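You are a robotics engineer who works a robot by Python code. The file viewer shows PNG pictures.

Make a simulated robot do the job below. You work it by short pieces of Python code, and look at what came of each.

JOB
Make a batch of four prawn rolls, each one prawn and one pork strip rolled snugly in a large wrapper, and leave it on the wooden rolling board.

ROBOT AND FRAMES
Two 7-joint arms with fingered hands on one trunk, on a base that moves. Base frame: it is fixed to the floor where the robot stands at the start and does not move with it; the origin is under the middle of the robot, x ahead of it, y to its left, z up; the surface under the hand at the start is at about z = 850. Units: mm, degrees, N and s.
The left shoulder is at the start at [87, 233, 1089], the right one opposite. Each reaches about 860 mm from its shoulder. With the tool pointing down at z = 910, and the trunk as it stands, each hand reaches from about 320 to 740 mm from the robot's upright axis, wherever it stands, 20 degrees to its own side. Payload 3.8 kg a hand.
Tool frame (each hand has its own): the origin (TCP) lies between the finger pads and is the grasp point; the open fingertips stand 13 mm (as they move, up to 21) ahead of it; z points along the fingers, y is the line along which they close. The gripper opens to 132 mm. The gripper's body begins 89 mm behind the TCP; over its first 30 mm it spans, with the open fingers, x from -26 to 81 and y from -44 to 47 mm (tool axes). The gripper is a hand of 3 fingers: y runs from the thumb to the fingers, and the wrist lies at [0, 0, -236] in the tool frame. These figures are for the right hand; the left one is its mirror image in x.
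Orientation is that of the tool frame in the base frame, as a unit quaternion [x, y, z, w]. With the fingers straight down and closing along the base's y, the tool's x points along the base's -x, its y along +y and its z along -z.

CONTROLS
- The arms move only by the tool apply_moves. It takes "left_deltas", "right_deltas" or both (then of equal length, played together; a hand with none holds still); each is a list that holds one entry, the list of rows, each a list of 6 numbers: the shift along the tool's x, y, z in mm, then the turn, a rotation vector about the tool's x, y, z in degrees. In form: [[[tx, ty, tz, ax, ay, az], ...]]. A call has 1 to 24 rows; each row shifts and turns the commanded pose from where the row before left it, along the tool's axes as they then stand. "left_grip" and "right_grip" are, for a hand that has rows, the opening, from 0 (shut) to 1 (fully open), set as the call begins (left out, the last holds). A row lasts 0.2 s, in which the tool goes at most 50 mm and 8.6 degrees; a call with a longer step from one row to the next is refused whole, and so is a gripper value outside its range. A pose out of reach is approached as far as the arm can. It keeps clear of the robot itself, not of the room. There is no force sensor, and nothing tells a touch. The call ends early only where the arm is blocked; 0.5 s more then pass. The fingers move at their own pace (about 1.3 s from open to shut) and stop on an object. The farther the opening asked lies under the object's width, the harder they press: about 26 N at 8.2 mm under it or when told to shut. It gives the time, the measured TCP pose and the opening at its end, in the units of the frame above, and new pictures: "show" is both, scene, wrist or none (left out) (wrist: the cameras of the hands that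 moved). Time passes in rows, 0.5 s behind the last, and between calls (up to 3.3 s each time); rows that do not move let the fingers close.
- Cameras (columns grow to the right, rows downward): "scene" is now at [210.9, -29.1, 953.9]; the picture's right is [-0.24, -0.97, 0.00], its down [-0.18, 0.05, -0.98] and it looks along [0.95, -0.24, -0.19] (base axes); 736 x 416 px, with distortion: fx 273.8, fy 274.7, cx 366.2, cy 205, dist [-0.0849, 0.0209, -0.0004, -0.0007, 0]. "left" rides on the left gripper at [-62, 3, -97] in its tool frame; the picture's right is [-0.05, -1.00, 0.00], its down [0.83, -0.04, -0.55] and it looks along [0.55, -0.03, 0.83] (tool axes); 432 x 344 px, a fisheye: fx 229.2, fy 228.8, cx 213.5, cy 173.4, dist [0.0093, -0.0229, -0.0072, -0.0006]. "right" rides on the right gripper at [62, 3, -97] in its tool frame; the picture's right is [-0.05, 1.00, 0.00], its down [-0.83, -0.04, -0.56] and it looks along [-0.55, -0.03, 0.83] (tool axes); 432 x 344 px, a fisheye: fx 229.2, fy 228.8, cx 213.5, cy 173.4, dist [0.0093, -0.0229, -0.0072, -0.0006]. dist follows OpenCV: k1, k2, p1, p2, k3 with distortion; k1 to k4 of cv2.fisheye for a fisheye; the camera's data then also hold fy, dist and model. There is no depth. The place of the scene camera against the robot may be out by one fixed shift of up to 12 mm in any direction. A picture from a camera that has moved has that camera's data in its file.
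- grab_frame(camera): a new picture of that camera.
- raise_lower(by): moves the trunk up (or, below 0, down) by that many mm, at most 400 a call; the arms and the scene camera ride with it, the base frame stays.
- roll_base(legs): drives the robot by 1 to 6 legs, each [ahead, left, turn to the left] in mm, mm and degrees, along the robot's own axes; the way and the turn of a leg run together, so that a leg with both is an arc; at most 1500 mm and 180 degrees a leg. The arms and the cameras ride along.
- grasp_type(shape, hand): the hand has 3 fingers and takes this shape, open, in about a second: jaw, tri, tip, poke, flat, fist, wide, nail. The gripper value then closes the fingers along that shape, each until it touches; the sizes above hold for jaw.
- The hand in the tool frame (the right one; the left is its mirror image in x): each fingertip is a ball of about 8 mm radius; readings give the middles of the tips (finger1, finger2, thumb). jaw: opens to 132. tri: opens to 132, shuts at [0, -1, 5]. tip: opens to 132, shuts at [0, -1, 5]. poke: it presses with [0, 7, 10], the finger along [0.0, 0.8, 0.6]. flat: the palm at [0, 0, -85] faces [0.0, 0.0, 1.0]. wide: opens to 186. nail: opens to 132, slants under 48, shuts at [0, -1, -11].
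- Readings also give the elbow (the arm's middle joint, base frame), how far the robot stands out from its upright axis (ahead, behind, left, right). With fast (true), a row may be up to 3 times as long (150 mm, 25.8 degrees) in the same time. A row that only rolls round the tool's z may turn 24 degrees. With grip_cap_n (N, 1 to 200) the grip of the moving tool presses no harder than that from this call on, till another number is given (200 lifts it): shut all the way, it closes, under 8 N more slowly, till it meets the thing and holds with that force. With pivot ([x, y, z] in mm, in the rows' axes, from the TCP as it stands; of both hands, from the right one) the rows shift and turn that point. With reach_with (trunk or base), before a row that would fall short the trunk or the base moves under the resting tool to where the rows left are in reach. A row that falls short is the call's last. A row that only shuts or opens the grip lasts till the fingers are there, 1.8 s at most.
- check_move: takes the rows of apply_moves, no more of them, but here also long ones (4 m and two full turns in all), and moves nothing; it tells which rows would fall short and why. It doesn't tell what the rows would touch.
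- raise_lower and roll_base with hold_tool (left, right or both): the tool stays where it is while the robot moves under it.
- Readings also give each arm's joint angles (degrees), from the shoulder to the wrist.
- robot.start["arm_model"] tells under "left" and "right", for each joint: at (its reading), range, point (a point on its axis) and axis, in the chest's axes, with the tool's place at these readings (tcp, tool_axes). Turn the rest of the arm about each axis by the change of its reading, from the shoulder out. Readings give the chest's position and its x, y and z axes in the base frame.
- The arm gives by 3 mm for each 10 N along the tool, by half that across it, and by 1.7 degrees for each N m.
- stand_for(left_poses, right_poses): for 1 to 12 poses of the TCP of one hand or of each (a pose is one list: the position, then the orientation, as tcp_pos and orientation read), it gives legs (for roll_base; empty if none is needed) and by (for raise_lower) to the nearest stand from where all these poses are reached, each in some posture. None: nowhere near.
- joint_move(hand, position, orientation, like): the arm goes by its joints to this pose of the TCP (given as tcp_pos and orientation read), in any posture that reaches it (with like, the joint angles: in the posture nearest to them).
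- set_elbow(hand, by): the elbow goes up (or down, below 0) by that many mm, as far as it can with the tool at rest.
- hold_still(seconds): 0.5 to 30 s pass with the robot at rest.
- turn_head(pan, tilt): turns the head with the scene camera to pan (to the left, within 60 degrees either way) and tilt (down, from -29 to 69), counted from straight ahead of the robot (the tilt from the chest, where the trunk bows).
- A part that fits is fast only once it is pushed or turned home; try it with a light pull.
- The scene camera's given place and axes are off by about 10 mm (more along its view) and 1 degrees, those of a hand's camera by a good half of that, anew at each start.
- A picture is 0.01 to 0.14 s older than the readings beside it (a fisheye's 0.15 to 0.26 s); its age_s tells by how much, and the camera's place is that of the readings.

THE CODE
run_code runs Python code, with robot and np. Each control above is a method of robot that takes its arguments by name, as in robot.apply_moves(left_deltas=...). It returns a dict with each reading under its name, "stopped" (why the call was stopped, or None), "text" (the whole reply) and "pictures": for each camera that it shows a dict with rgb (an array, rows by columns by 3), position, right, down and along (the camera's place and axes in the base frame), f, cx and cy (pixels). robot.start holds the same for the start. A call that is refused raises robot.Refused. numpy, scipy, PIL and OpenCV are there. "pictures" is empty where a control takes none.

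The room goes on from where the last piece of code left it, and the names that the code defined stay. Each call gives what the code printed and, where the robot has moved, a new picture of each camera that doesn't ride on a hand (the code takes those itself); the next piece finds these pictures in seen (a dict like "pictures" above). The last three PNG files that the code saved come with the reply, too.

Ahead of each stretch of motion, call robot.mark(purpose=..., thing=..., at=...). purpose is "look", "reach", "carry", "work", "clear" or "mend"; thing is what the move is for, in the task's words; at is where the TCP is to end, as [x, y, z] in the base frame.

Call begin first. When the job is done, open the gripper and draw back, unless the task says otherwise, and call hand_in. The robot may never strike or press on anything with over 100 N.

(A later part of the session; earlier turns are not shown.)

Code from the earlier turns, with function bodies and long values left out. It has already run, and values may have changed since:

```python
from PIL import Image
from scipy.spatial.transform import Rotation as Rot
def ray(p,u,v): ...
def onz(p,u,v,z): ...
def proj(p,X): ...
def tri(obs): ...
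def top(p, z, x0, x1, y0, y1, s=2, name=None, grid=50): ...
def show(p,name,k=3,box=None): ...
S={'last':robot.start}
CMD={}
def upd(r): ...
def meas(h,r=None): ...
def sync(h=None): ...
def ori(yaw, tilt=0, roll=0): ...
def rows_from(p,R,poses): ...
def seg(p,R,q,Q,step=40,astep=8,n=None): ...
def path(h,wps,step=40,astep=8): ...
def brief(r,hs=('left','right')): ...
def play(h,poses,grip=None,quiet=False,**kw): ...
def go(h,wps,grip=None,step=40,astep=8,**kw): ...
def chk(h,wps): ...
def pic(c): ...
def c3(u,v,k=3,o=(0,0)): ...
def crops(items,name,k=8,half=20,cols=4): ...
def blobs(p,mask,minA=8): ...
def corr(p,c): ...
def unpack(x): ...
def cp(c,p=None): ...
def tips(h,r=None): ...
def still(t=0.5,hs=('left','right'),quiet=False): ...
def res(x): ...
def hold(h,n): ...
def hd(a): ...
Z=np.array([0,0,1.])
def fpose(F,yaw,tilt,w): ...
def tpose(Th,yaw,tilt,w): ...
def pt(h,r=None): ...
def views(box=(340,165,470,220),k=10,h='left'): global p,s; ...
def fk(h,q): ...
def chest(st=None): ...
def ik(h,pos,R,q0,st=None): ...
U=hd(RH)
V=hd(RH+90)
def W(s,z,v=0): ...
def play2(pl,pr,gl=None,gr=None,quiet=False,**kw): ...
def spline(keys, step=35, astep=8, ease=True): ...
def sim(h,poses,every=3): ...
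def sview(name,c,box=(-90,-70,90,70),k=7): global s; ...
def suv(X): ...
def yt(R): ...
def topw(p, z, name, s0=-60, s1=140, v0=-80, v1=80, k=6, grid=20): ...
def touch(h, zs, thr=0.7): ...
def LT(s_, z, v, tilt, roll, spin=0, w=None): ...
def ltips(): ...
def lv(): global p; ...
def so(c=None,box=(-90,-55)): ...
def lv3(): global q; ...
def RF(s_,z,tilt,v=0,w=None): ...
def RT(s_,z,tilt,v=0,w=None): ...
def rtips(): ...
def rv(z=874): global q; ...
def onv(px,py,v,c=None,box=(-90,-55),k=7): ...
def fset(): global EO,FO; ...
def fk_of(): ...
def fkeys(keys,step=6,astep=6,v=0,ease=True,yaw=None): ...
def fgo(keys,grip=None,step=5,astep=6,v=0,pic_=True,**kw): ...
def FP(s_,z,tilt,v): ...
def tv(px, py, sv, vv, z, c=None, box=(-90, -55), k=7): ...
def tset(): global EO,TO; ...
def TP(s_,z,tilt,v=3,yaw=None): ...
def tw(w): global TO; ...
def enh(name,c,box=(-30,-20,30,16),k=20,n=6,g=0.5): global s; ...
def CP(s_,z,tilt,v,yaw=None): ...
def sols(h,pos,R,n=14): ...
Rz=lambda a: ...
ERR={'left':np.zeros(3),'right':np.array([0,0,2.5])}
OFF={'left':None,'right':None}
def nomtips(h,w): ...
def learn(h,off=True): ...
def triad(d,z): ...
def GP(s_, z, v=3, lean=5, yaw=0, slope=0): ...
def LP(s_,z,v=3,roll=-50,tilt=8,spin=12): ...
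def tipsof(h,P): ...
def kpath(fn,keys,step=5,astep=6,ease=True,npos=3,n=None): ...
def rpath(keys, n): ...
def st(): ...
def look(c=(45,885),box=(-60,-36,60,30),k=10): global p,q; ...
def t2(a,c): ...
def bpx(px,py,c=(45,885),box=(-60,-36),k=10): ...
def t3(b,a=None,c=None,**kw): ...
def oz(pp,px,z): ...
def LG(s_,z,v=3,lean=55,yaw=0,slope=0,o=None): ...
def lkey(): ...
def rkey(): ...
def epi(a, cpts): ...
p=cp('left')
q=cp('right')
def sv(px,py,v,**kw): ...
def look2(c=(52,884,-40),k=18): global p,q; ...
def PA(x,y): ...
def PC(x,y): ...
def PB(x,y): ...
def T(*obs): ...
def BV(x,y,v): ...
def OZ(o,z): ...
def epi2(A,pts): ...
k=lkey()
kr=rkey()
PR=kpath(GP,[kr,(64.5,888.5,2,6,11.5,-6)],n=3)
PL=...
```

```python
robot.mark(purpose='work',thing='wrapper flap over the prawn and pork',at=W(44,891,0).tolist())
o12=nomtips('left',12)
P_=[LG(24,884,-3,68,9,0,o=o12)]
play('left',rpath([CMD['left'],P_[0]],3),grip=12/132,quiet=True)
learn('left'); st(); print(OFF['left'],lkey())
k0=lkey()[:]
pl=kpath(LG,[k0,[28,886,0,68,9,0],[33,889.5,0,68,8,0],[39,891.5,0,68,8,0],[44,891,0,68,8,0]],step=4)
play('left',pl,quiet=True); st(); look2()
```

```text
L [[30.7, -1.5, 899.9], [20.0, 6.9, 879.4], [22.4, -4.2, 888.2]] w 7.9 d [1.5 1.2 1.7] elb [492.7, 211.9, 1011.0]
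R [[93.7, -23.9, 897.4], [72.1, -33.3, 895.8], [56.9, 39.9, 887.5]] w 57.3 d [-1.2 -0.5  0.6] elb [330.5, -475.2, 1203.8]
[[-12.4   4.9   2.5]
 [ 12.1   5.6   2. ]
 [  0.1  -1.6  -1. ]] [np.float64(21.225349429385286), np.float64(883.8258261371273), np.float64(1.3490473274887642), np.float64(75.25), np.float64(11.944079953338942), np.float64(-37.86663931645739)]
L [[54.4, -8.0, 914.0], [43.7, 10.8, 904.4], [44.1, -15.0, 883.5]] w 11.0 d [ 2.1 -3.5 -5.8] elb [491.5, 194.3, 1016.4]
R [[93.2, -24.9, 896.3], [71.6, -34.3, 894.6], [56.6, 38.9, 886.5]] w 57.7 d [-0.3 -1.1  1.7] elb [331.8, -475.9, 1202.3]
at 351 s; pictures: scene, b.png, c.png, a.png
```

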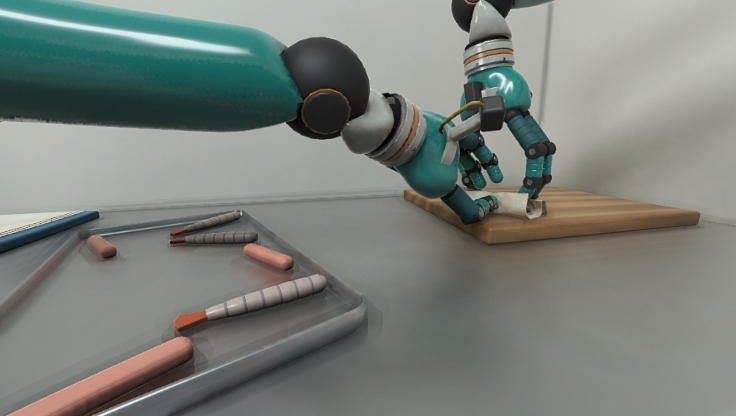

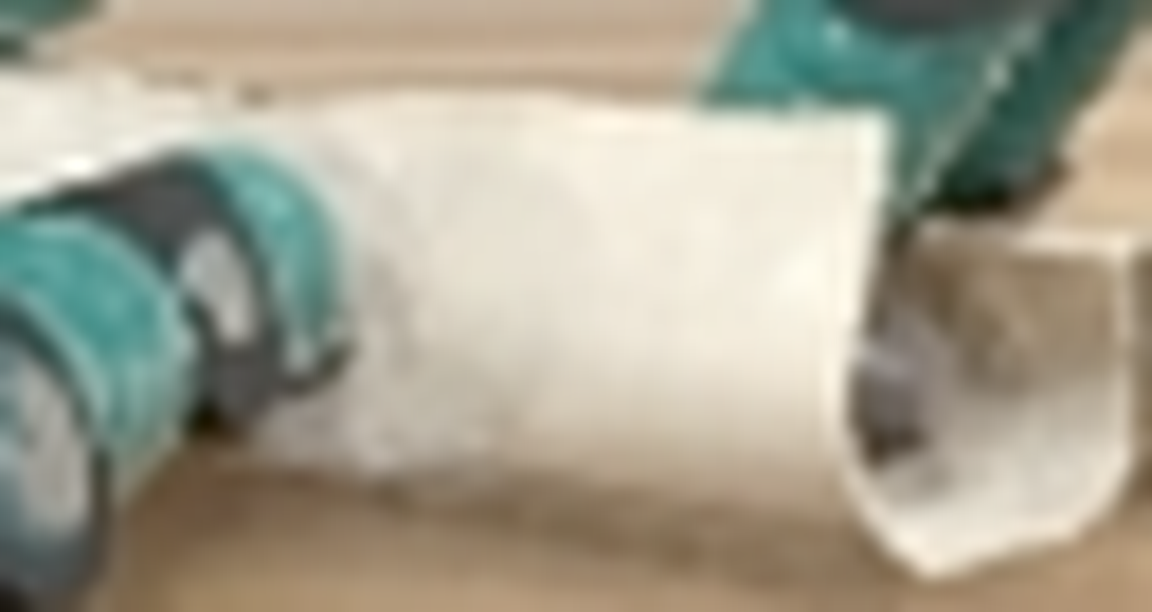

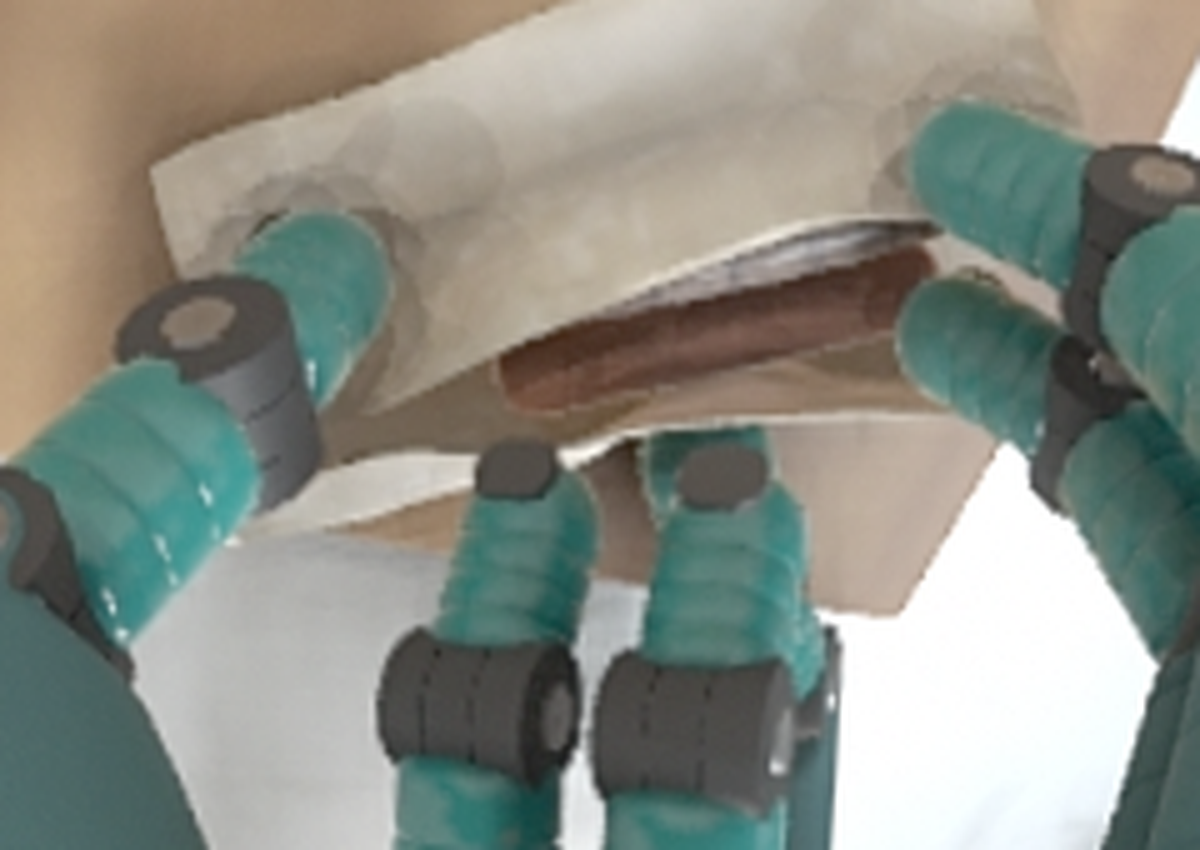

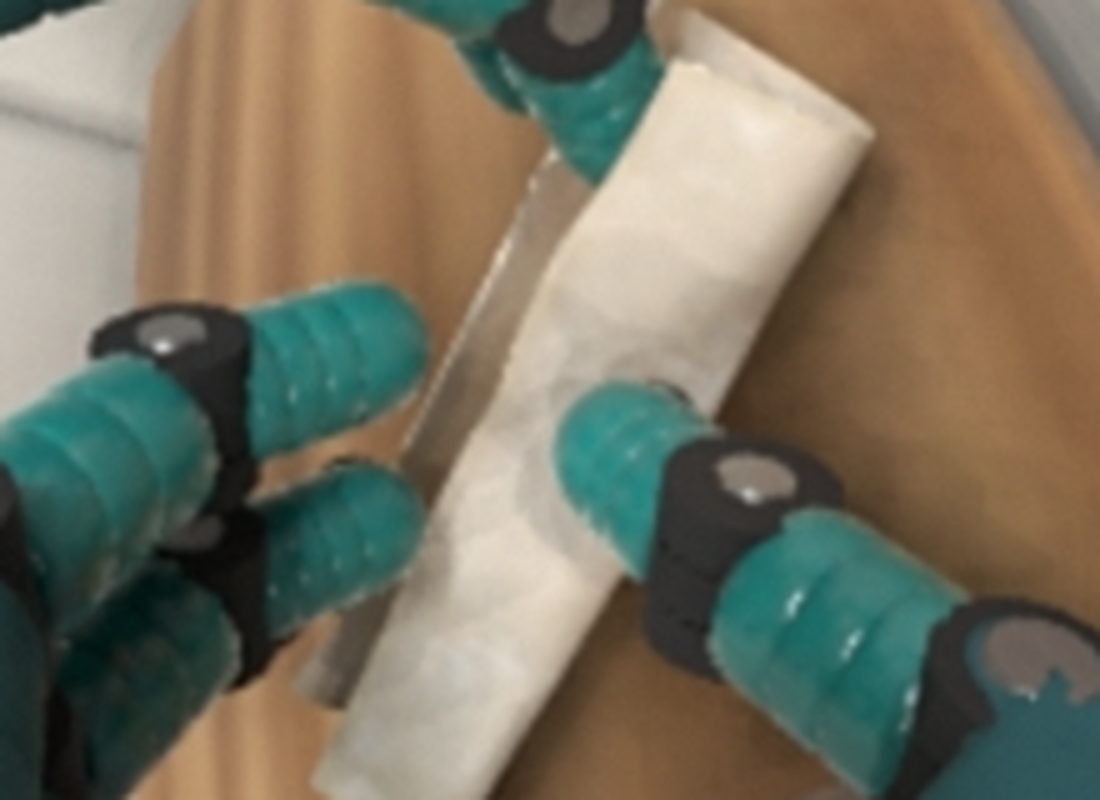

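```python
robot.mark(purpose='mend',thing='wrapper with prawn and pork',at=W(18,888,0).tolist())
OFF['left']=np.array([[-12.7,21.4,4.6],[11.9,22.1,4.8],[-0.7,-23.5,4.1]]); ERR['left']=np.array([4.1,-0.2,-0.8])
Lc=CMD['left']; Rc=CMD['right']
Lend=LG(14,889,0,68,10,0)
pl=rpath([Lc,(Lc[0]+8*Z-10*U,Lc[1]),Lend],10)
Rend=GP(78,925,2,6,11.5,0)
pr=rpath([Rc,(Rc[0]+14*Z+2*U,Rc[1]),Rend],10)
for a_ in pl: print(tipsof('left',a_))
play2(pl,pr,gl=28/132,quiet=True); st(); look((65,885))
```

```text
[[51.5, -5.9, 922.0], [40.1, 13.7, 912.5], [38.5, -20.5, 879.9]]
[[44.5, -3.7, 923.9], [33.0, 15.1, 912.9], [32.4, -21.1, 882.5]]
[[39.2, -0.6, 923.6], [27.7, 16.9, 910.7], [28.5, -21.9, 883.7]]
[[34.4, 2.5, 923.0], [23.0, 18.5, 908.3], [25.2, -22.6, 885.0]]
[[30.3, 5.5, 922.1], [19.0, 20.0, 905.7], [22.5, -23.1, 886.2]]
[[26.9, 8.5, 920.6], [15.7, 21.2, 902.7], [20.4, -23.4, 887.4]]
[[24.1, 11.3, 918.6], [13.2, 22.1, 899.3], [19.0, -23.5, 888.3]]
[[21.9, 14.0, 916.0], [11.3, 22.8, 895.5], [18.2, -23.5, 888.9]]
[[20.4, 16.5, 912.7], [10.2, 23.2, 891.3], [18.0, -23.4, 889.1]]
[[19.9, 17.7, 910.8], [9.9, 23.3, 889.0], [18.1, -23.3, 889.0]]
L [[20.6, 20.5, 911.0], [10.3, 25.7, 889.3], [19.1, -20.0, 889.8]] w 26.7 d [ 2.2  0.8 -1.5] elb [495.4, 222.3, 1019.9]
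R [[106.7, -24.9, 927.8], [85.0, -34.2, 925.8], [69.9, 39.5, 925.0]] w 57.7 d [-0.7 -1.1  3.4] elb [298.9, -492.0, 1212.4]
at 354 s; pictures: scene, a.png, b.png, c.png
```

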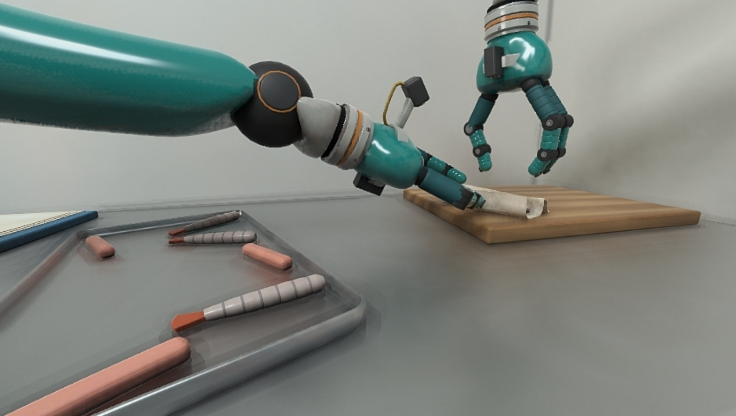

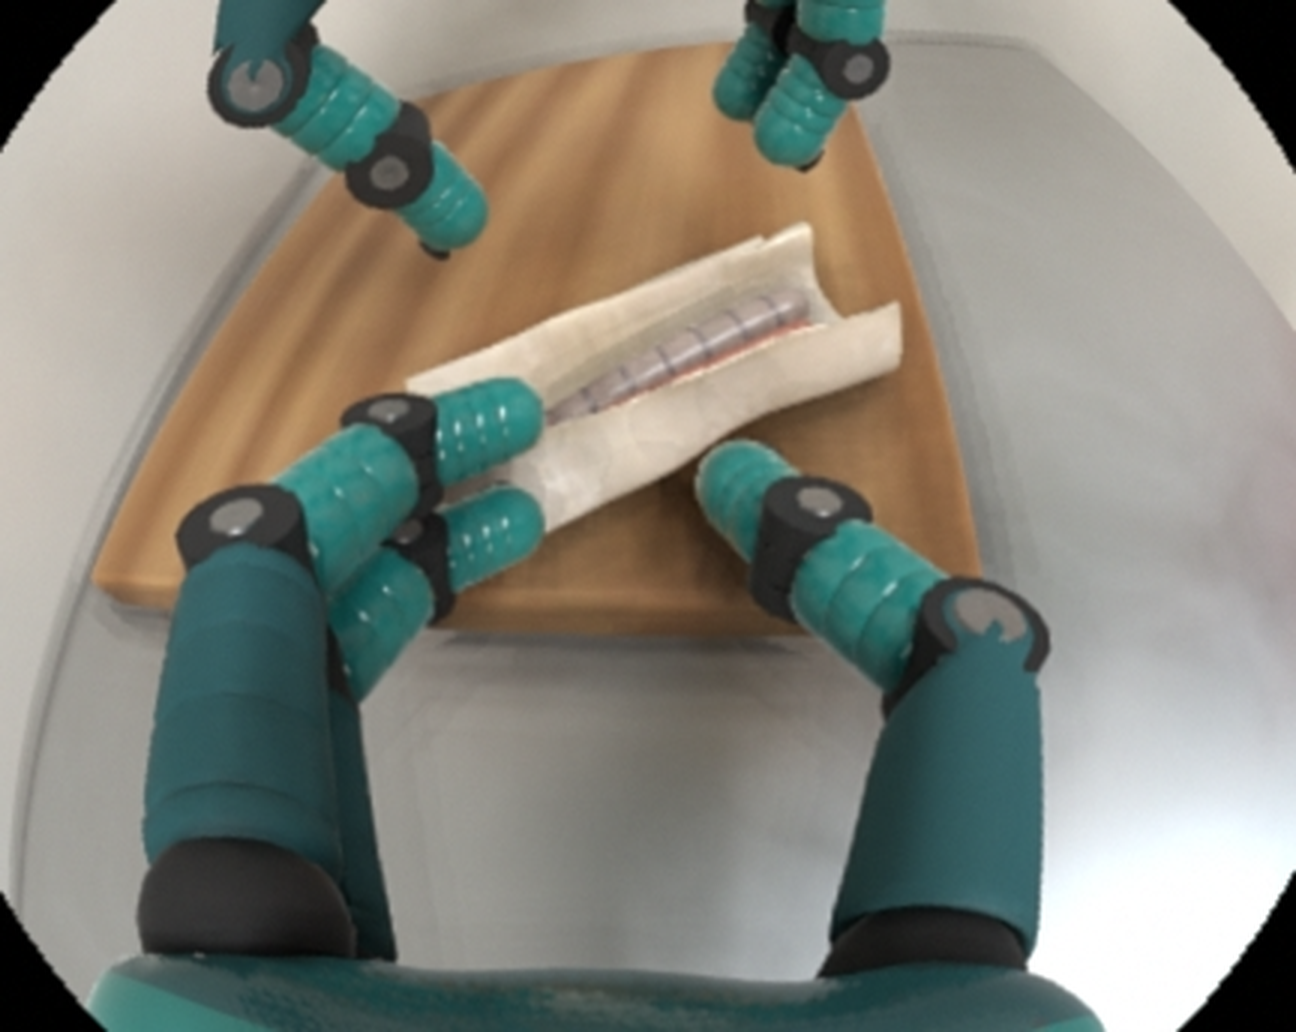

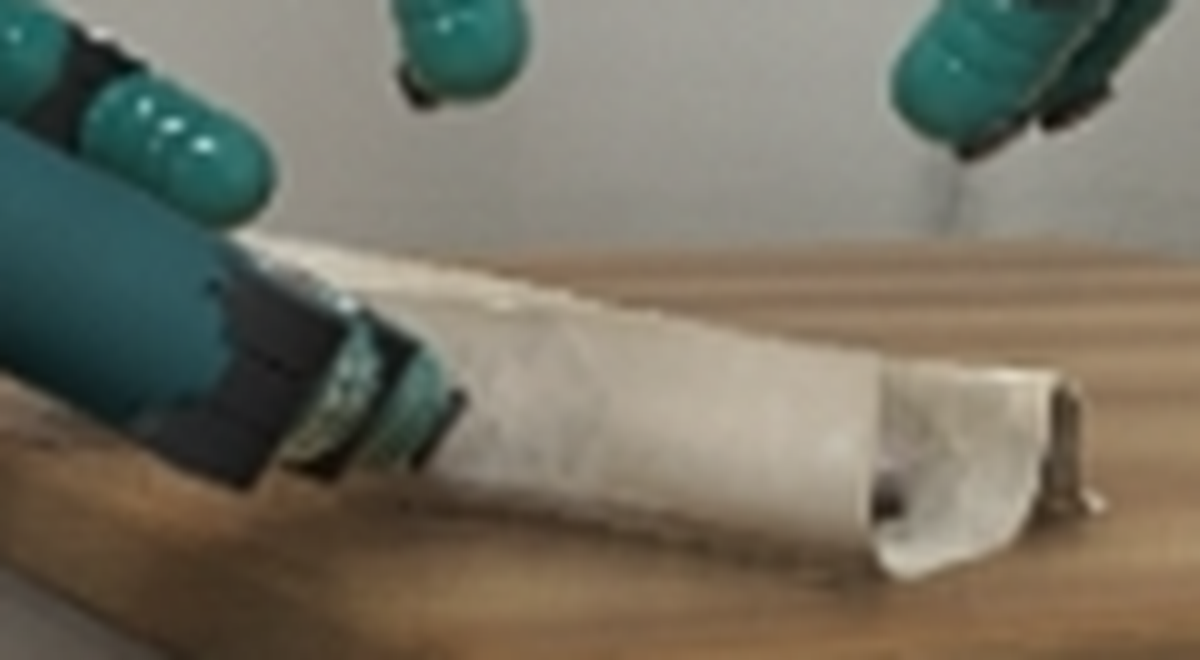

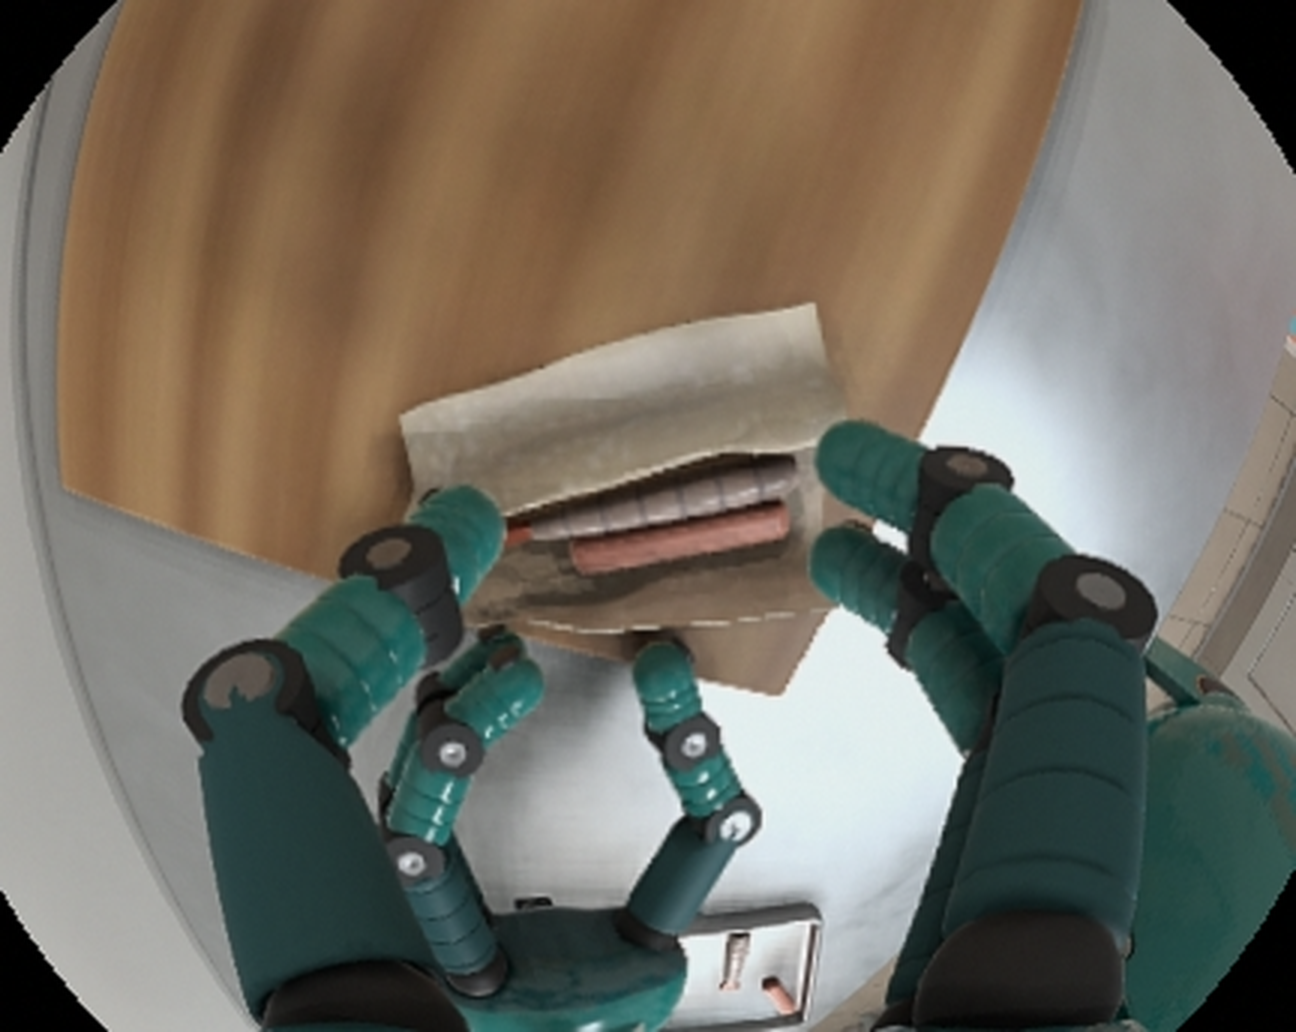

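```python
topw(q,875,'a.png',0,140,-80,80,7); look2((72,880,-45),18); topw(q,875,'a.png',0,140,-80,80,7)
im=q['rgb'][80:250,100:320].astype(float); im=255*(im/255)**0.65
Image.fromarray(im.astype(np.uint8)).resize((220*5,170*5),Image.LANCZOS).save('c.png')
```

```text
at 354 s; pictures: b.png, a.png, c.png
```

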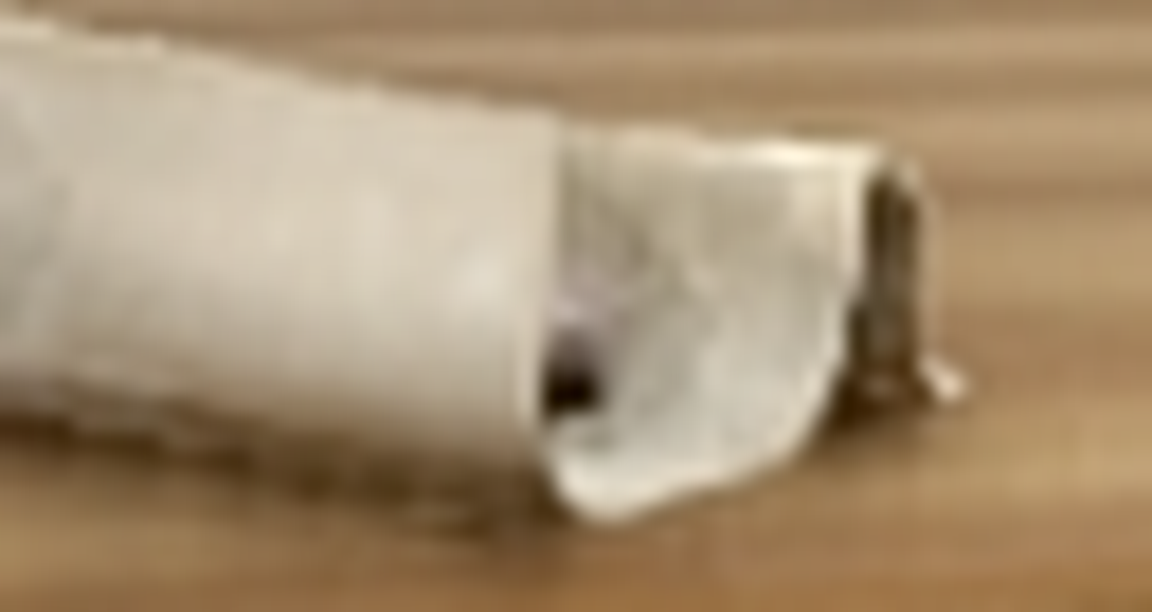

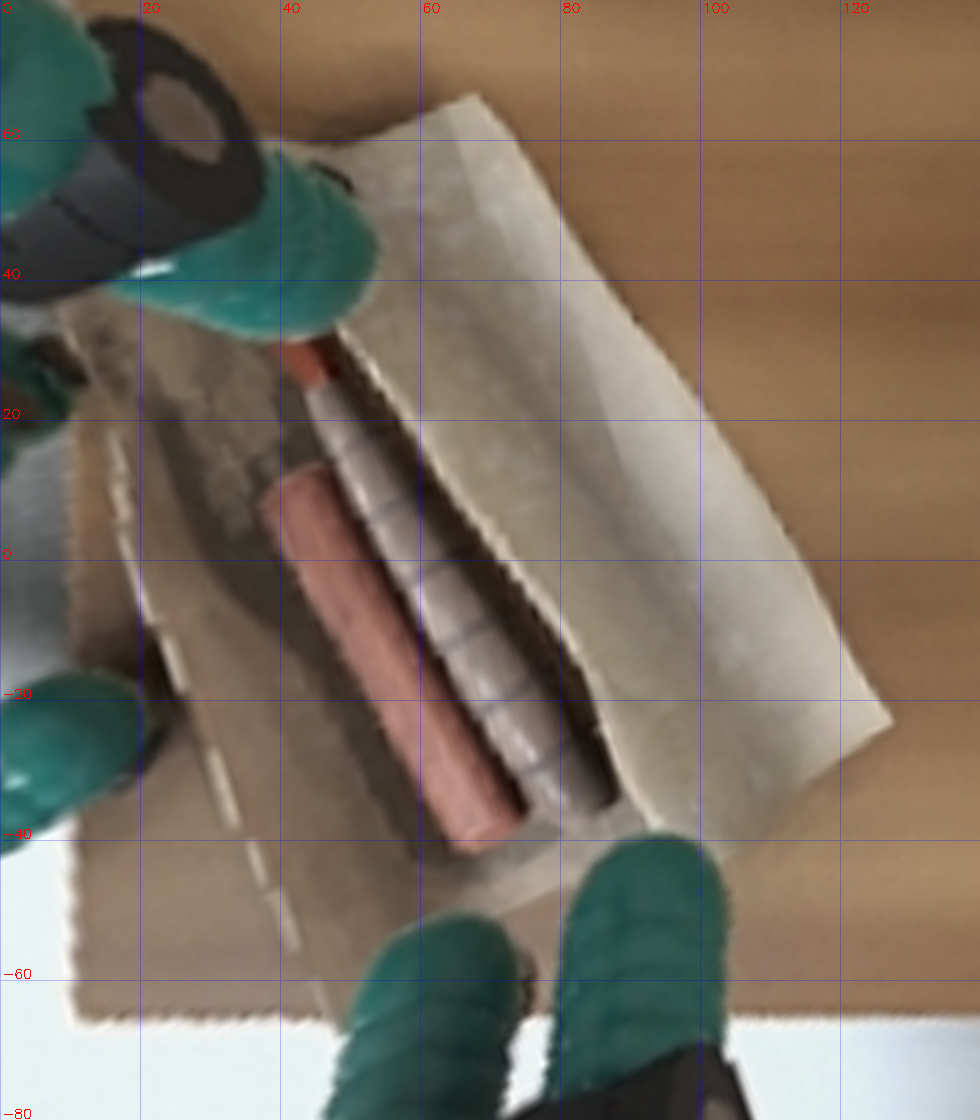

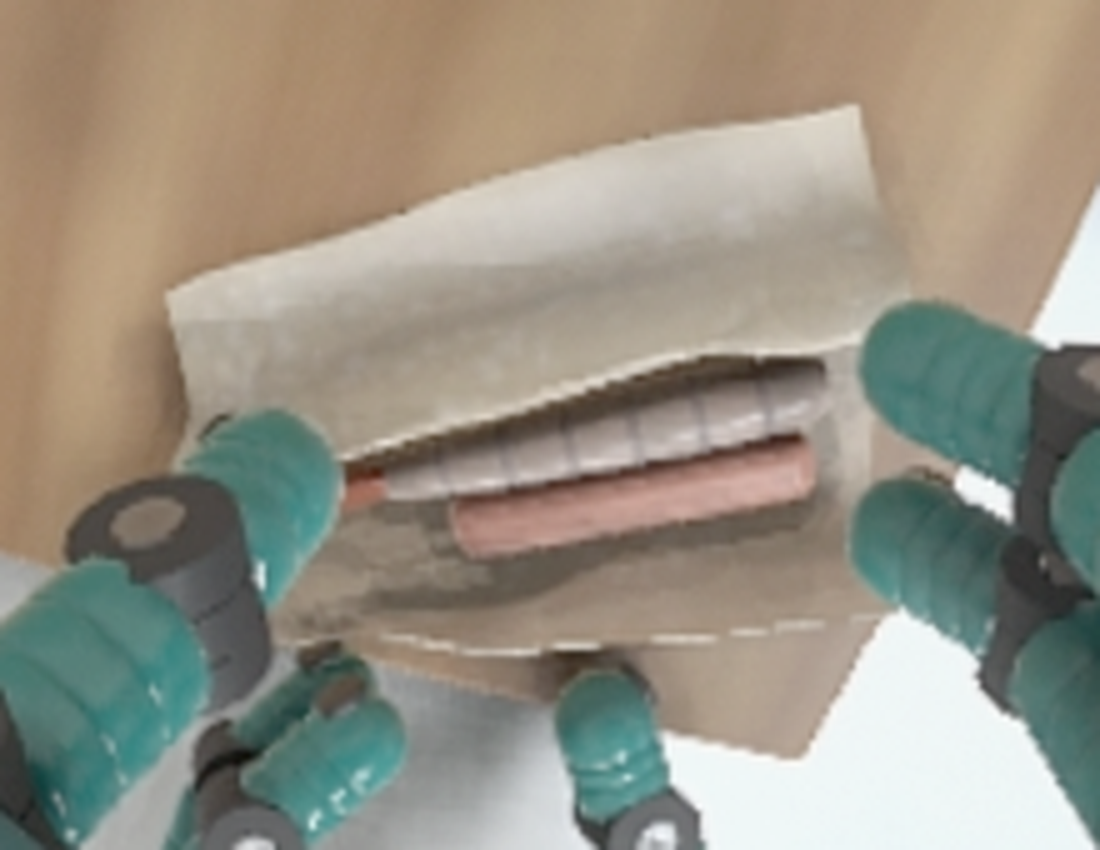

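```python
PC2=lambda x,y:(q,100+(x+.5)/5-.5,80+(y+.5)/5-.5)
PA3=lambda x,y:(p,(x+.5)/3-.5,(y+.5)/3-.5)
print('tail near corner',T(PC2(858,104),PB(965,385)),T(PC2(858,104),PA3(762,238)),T(PC2(858,104),PA3(762,238),PB(965,385)))
print('flap near corner',T(PB(558,115),PA3(899,304)))
print('ruck near top',T(PB(890,155),PA3(806,224)))
print('prawn head',T(PC2(828,388),PA3(806,298)))
for z in (870,875,880,885): print(z,'far tail corner',OZ(PC2(168,295),z),OZ(PA3(407,380),z))
show(p,'a.png',6,(120,60,320,190)); sview('b.png',W(70,880,0),(-70,-30,70,30),8)
```

```text
tail near corner (array([126.3, -24. , 869.3]), np.float64(1.4)) (array([127.2, -23.9, 870.6]), np.float64(0.8)) (array([126.7, -23.6, 869.8]), np.float64(1.5))
flap near corner (array([ 59.3, -53.1, 896.2]), np.float64(0.1))
ruck near top (array([103.4, -35.6, 889.2]), np.float64(0.5))
prawn head (array([ 85.3, -34.7, 878.4]), np.float64(0.8))
870 far tail corner [ 65.5  67.3 870. ] [ 74.3  81.5 870. ]
875 far tail corner [ 67.6  66.2 875. ] [ 68.8  77.1 875. ]
880 far tail corner [ 69.8  65.  880. ] [ 63.3  72.7 880. ]
885 far tail corner [ 72.   63.9 885. ] [ 57.9  68.3 885. ]
at 354 s; pictures: a.png, b.png
```

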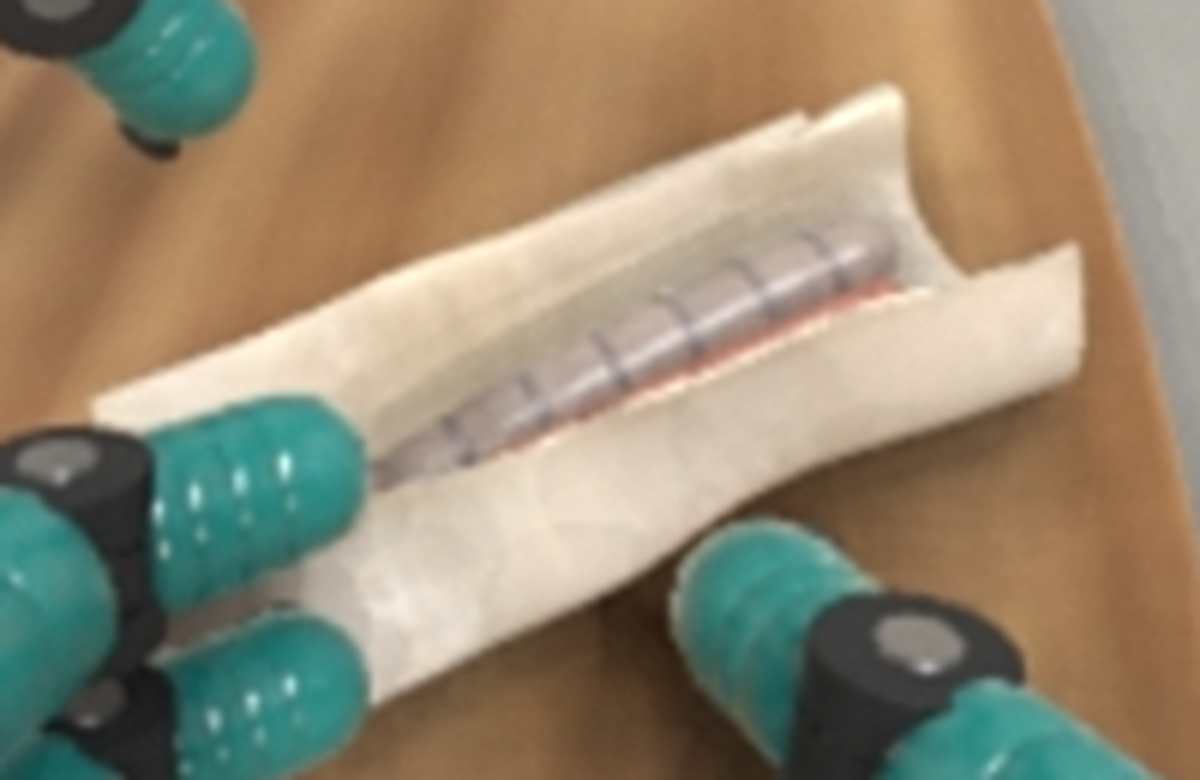

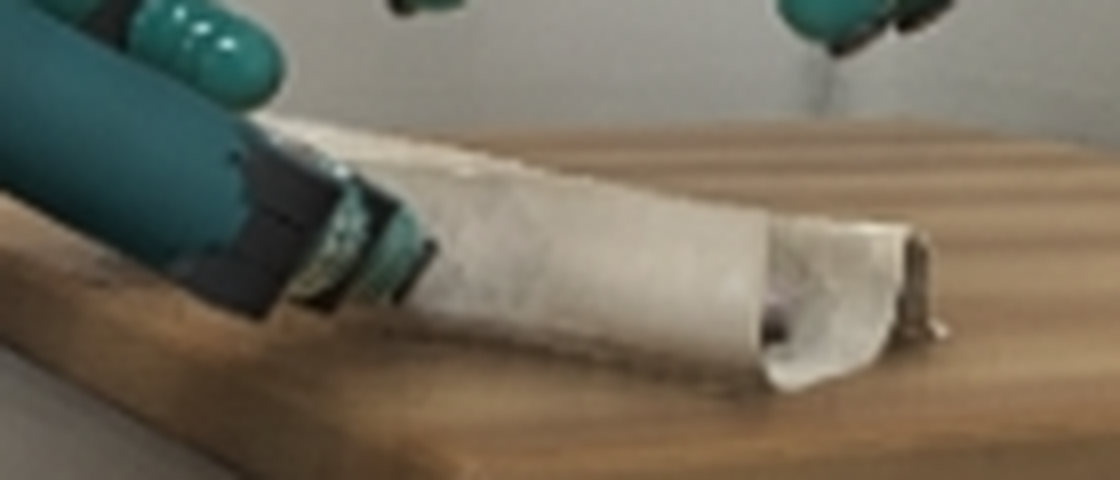

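```python
def RG(s_,z,v=3,lean=0,yaw=0,slope=0,f=1,o=None):
    # right hand: middle of thumb and finger f at W(s,z,v); yaw 0: thumb far. lean>0: wrist toward tool -x side (=-s at yaw 0)
    o=OFF['right'] if o is None else o; a,b=o[f],o[2]
    d=Rz(yaw).apply(-V*np.cos(np.radians(slope))-Z*np.sin(np.radians(slope))); zz=-Z*np.cos(np.radians(lean))+Rz(yaw).apply(U)*np.sin(np.radians(lean))
    R=Rot.from_matrix(triad(d,zz)@triad(a-b,np.array([0,0,1.])).T)
    return (W(s_,z,v)+ERR['right']-R.apply((a+b)/2),R)
def B2(u_,v_,sk=30): 
    c_,s_=np.cos(np.radians(sk)),np.sin(np.radians(sk)); return (u_*c_-v_*s_,u_*s_+v_*c_)
learn('right',off=False); print(ERR,S['last']['right_fingertips'],S['last']['right_joint_angles'] if 'right_joint_angles' in S['last'] else [k for k in S['last']])
s0,v0=B2(63,-28); s1,v1=B2(84,-28)
R1=lambda s_,z,v,lean,yaw,slope: RG(s_,z,v,lean,yaw,slope,0)
print(tipsof('right',R1(s0,904,v0,0,-150,0)),tipsof('right',R1(s1,880,v1,0,-150,0)),tipsof('right',R1(22,880,3,0,0,0)))
o80=nomtips('left',80); OFFs=OFF['left'].copy(); OFF['left']=o80; print(tipsof('left',LP(-24,864,3))); OFF['left']=OFFs
print([ (j['at'],j['range']) for j in robot.start['arm_model']['right']['joints']] if 'joints' in robot.start['arm_model']['right'] else robot.start['arm_model']['right'].keys())
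```

```text
{'left': array([ 4.1, -0.2, -0.8]), 'right': array([-0.7, -1.1,  3.4])} [[11.5, 35.7, 4.8], [-12.1, 36.5, 4.6], [0.3, -37.7, 4.1]] ['stopped', 'text', 'time_s', 'left_tcp_pos', 'left_orientation', 'left_grip_width', 'left_shape', 'left_fingertips', 'left_joint angles', 'left_elbow', 'right_tcp_pos', 'right_orientation', 'right_grip_width', 'right_shape', 'right_fingertips', 'right_joint angles', 'right_elbow', "left joints allow a turn about the tool's z of", "right joints allow a turn about the tool's z of", 'trunk travel left (down, up)', 'robot x, y, heading', 'stands out', 'chest position', 'chest axes', 'head pan, tilt', 'pictures']
[[49.9, 39.5, 904.0], [71.6, 48.8, 904.2], [87.2, -25.0, 904.0]] [[68.1, 50.0, 880.0], [89.8, 59.3, 880.2], [105.4, -14.5, 880.0]] [[22.0, -34.2, 880.0], [-1.4, -31.4, 880.2], [22.0, 40.2, 880.0]]
[[-12.7, 95.1, 896.6], [-28.6, 100.1, 878.8], [-24.0, 3.0, 864.0]]
dict_keys(['at', 'range', 'point', 'axis', 'slides', 'tcp', 'tool_axes'])
at 354 s; pictures: none, as the robot has not moved
```

```python
print(robot.start['arm_model']['right']['range'],S['last']['right_joint angles'],S['last']["right joints allow a turn about the tool's z of"])
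Rs=R1(s0,906,v0,0,-150,0)
Rc=CMD['right']
mid1=R1(76,930,4,0,-40,0); mid2=R1(72,926,6,0,-110,0)
prA=rpath([Rc,mid1,mid2,Rs],23)
s2,v2=B2(71,-28); s3,v3=B2(80,-28)
prB=kpath(R1,[[s0,906,v0,0,-150,0],[B2(64,-28)[0],899,B2(64,-28)[1],0,-150,0],[s2,894.5,v2,0,-150,0],[s3,886,v3,0,-150,0],[s1,879,v1,0,-150,0]],step=4)
prC=kpath(R1,[[s1,879,v1,0,-150,0],[68,879,24,0,-80,0],[24,879,3,0,0,0]],step=8,astep=6.5)
print(len(prA),len(prB),len(prC)); sim('right',prA+prB+prC,4)
r=robot.check_move(right_deltas=[rows_from(*CMD['right'],(prA+prB+prC)[2::3])]); print(r['text'])
```

```text
[[-66.0, 170.0], [-23.0, 147.0], [-147.0, 147.0], [2.0, 144.0], [-164.0, 164.0], [-115.0, 115.0], [-172.0, 172.0]] [140.0, 85.4, -110.9, 104.8, 106.4, -83.2, -153.5] [330.0, -20.0]
23 11 25
0 [ 547. -358.  934.] [ 141.   86. -111.  105.  107.  -83. -149.] 0.0 [ 298. -493. 1212.]
4 [ 549. -351.  937.] [ 142.   85. -112.  103.  110.  -82. -119.] 0.0 [ 299. -490. 1215.]
8 [ 552. -348.  938.] [ 143.   86. -114.  103.  112.  -80.  -88.] 0.0 [ 294. -493. 1217.]
12 [ 554. -350.  937.] [ 145.   86. -117.  102.  113.  -78.  -56.] 0.0 [ 294. -491. 1221.]
16 [ 555. -352.  934.] [ 147.   85. -120.  102.  113.  -77.  -24.] 0.0 [ 293. -489. 1225.]
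20 [ 555. -351.  922.] [ 148.   85. -124.  103.  113.  -74.    9.] 0.0 [ 295. -487. 1227.]
24 [ 554. -352.  908.] [ 147.   84. -125.  104.  113.  -72.   21.] 0.0 [ 297. -486. 1226.]
28 [ 558. -362.  900.] [ 146.   84. -126.  102.  112.  -71.   20.] 0.0 [ 298. -488. 1222.]
32 [ 561. -370.  888.] [ 144.   84. -126.  101.  112.  -69.   18.] 0.0 [ 300. -489. 1217.]
36 [ 566. -368.  887.] [ 143.   83. -125.  100.  112.  -69.    3.] 0.0 [ 305. -487. 1215.]
40 [ 571. -360.  887.] [ 141.   82. -122.   99.  112.  -70.  -22.] 0.0 [ 312. -484. 1212.]
44 [ 574. -350.  887.] [ 139.   81. -119.   99.  112.  -71.  -45.] 0.0 [ 318. -481. 1209.]
48 [ 574. -337.  887.] [ 138.   80. -117.  100.  111.  -72.  -68.] 0.0 [ 323. -478. 1207.]
52 [ 568. -321.  887.] [ 137.   80. -114.  102.  110.  -72.  -90.] 0.0 [ 327. -476. 1205.]
56 [ 560. -302.  887.] [ 136.   79. -112.  105.  109.  -73. -110.] 0.0 [ 330. -474. 1204.]
58 [ 556. -295.  887.] [ 136.   79. -111.  106.  109.  -73. -118.] 0.0 [ 332. -473. 1204.]
every row is in reach
right fingertips at the last pose, as now bent (base frame): [[523.0, -297.0, 880.0], [533.0, -275.0, 880.0], [594.0, -320.0, 880.0]]
at 354 s; pictures: scene
```

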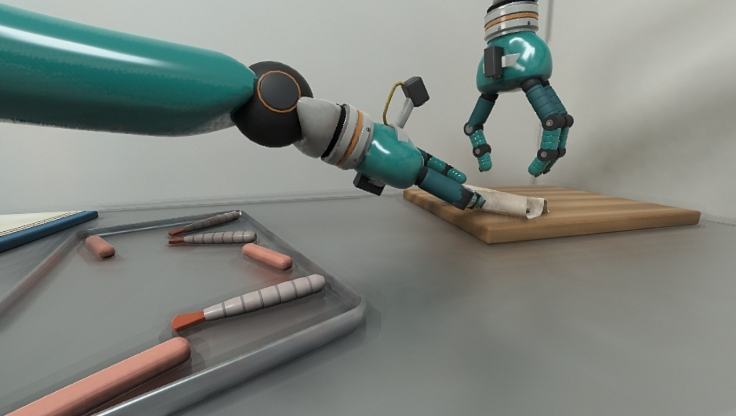

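```python
robot.mark(purpose='mend',thing='wrapper tail (flatten the ruck, turn the wrapper)',at=Rs[0].tolist())
plA=rpath([CMD['left'],LG(-20,893,0,68,8,0),LG(-55,897,0,68,0,0)],12)
play2(plA,prA,quiet=True); learn('right',off=False); st(); print(ERR); look((70,885)); topw(q,880,'a.png',0,140,-80,80,6)
```

```text
L [[-46.6, 17.6, 917.5], [-55.8, 24.5, 895.9], [-55.1, -21.9, 896.3]] w 26.7 d [ 3.5 -0.6 -0.1] elb [482.8, 272.7, 977.4]
R [[51.5, 40.1, 906.7], [73.2, 49.5, 906.7], [89.1, -24.0, 906.9]] w 57.7 d [-1.2  0.9  2.6] elb [295.1, -491.3, 1213.0]
{'left': array([ 4.1, -0.2, -0.8]), 'right': array([-1.2,  0.9,  2.6])}
at 359 s; pictures: scene, b.png, c.png, a.png
```

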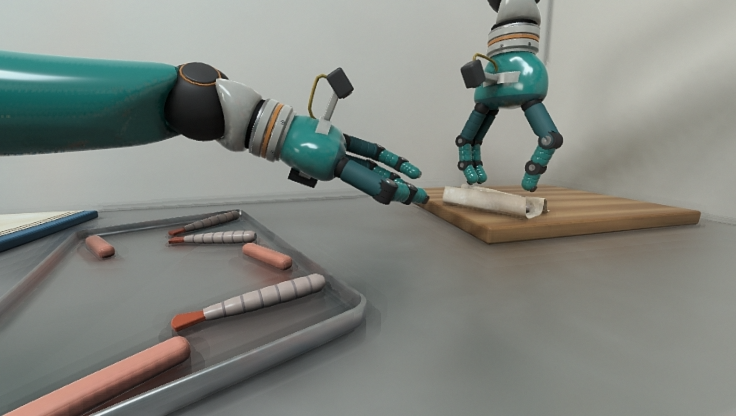

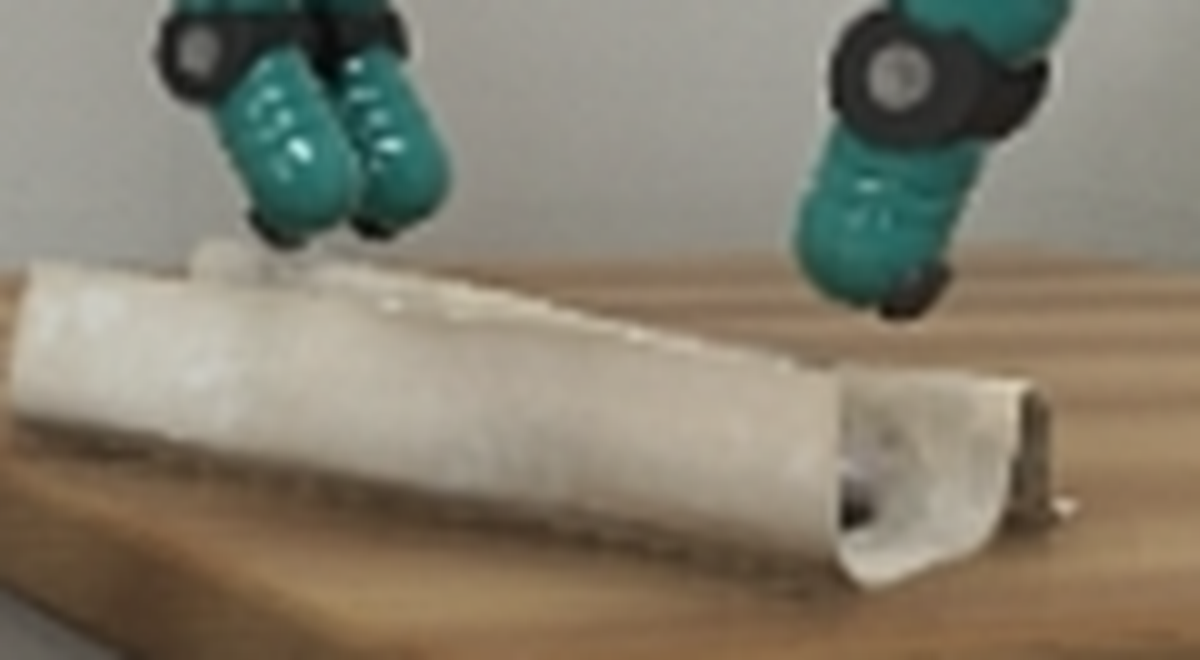

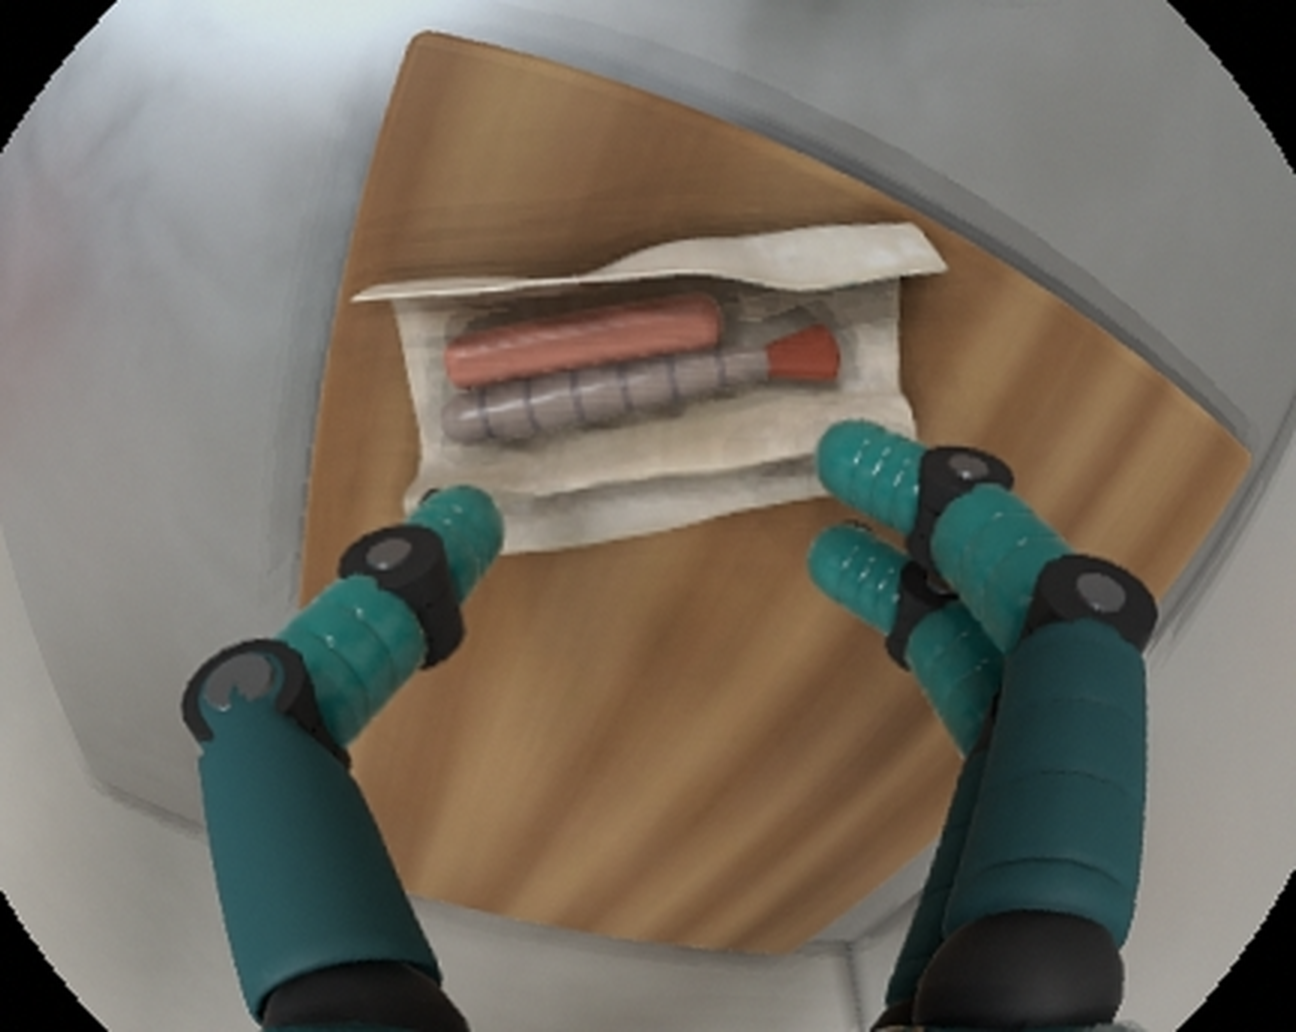

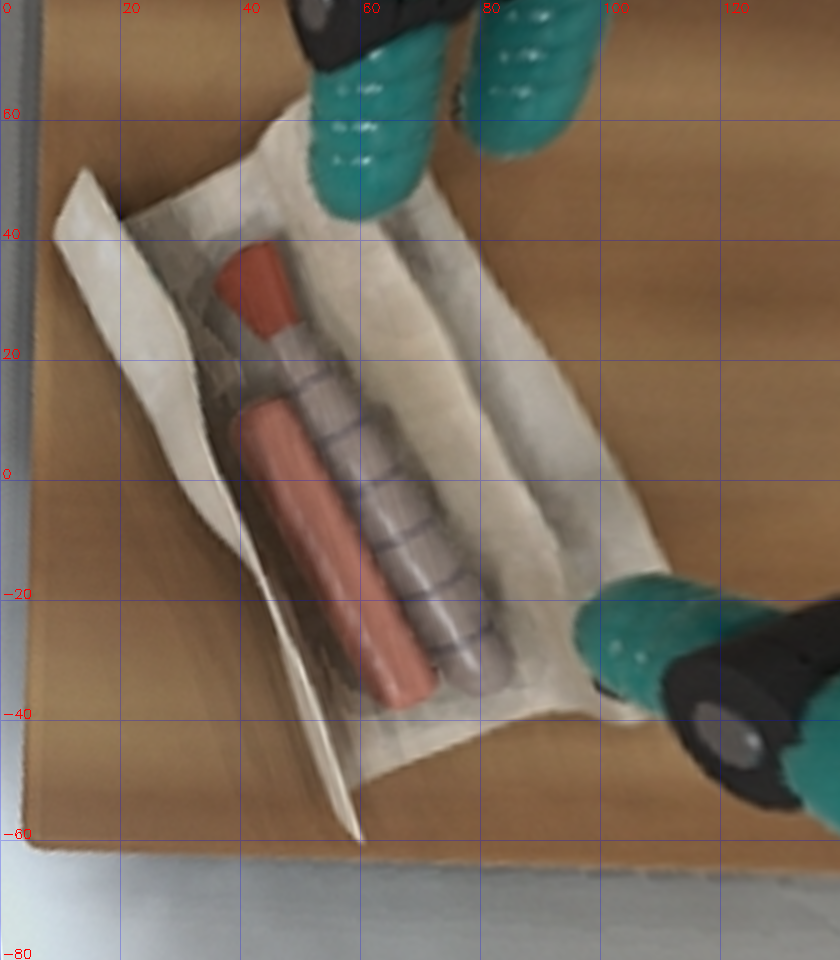

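```python
def bk(u_,z,v_=-28): a_,b_=B2(u_,v_); return [a_,z,b_,0,-150,0]
prB=kpath(R1,[bk(64.5,906.5),bk(66,900),bk(73,895),bk(82,887),bk(86,879.3)],step=4)
play('right',prB,quiet=True); st(); look((80,885)); topw(q,872,'a.png',0,160,-80,100,5)
```

```text
L [[-46.8, 17.2, 917.8], [-55.9, 24.2, 896.1], [-55.4, -22.3, 896.5]] w 26.7 d [ 3.8 -0.9 -0.3] elb [482.8, 272.7, 977.4]
R [[67.4, 51.0, 880.7], [89.0, 60.4, 880.6], [104.9, -13.1, 880.5]] w 57.2 d [-1.7 -1.3  1.4] elb [301.4, -492.1, 1208.9]
at 361 s; pictures: scene, b.png, c.png, a.png
```

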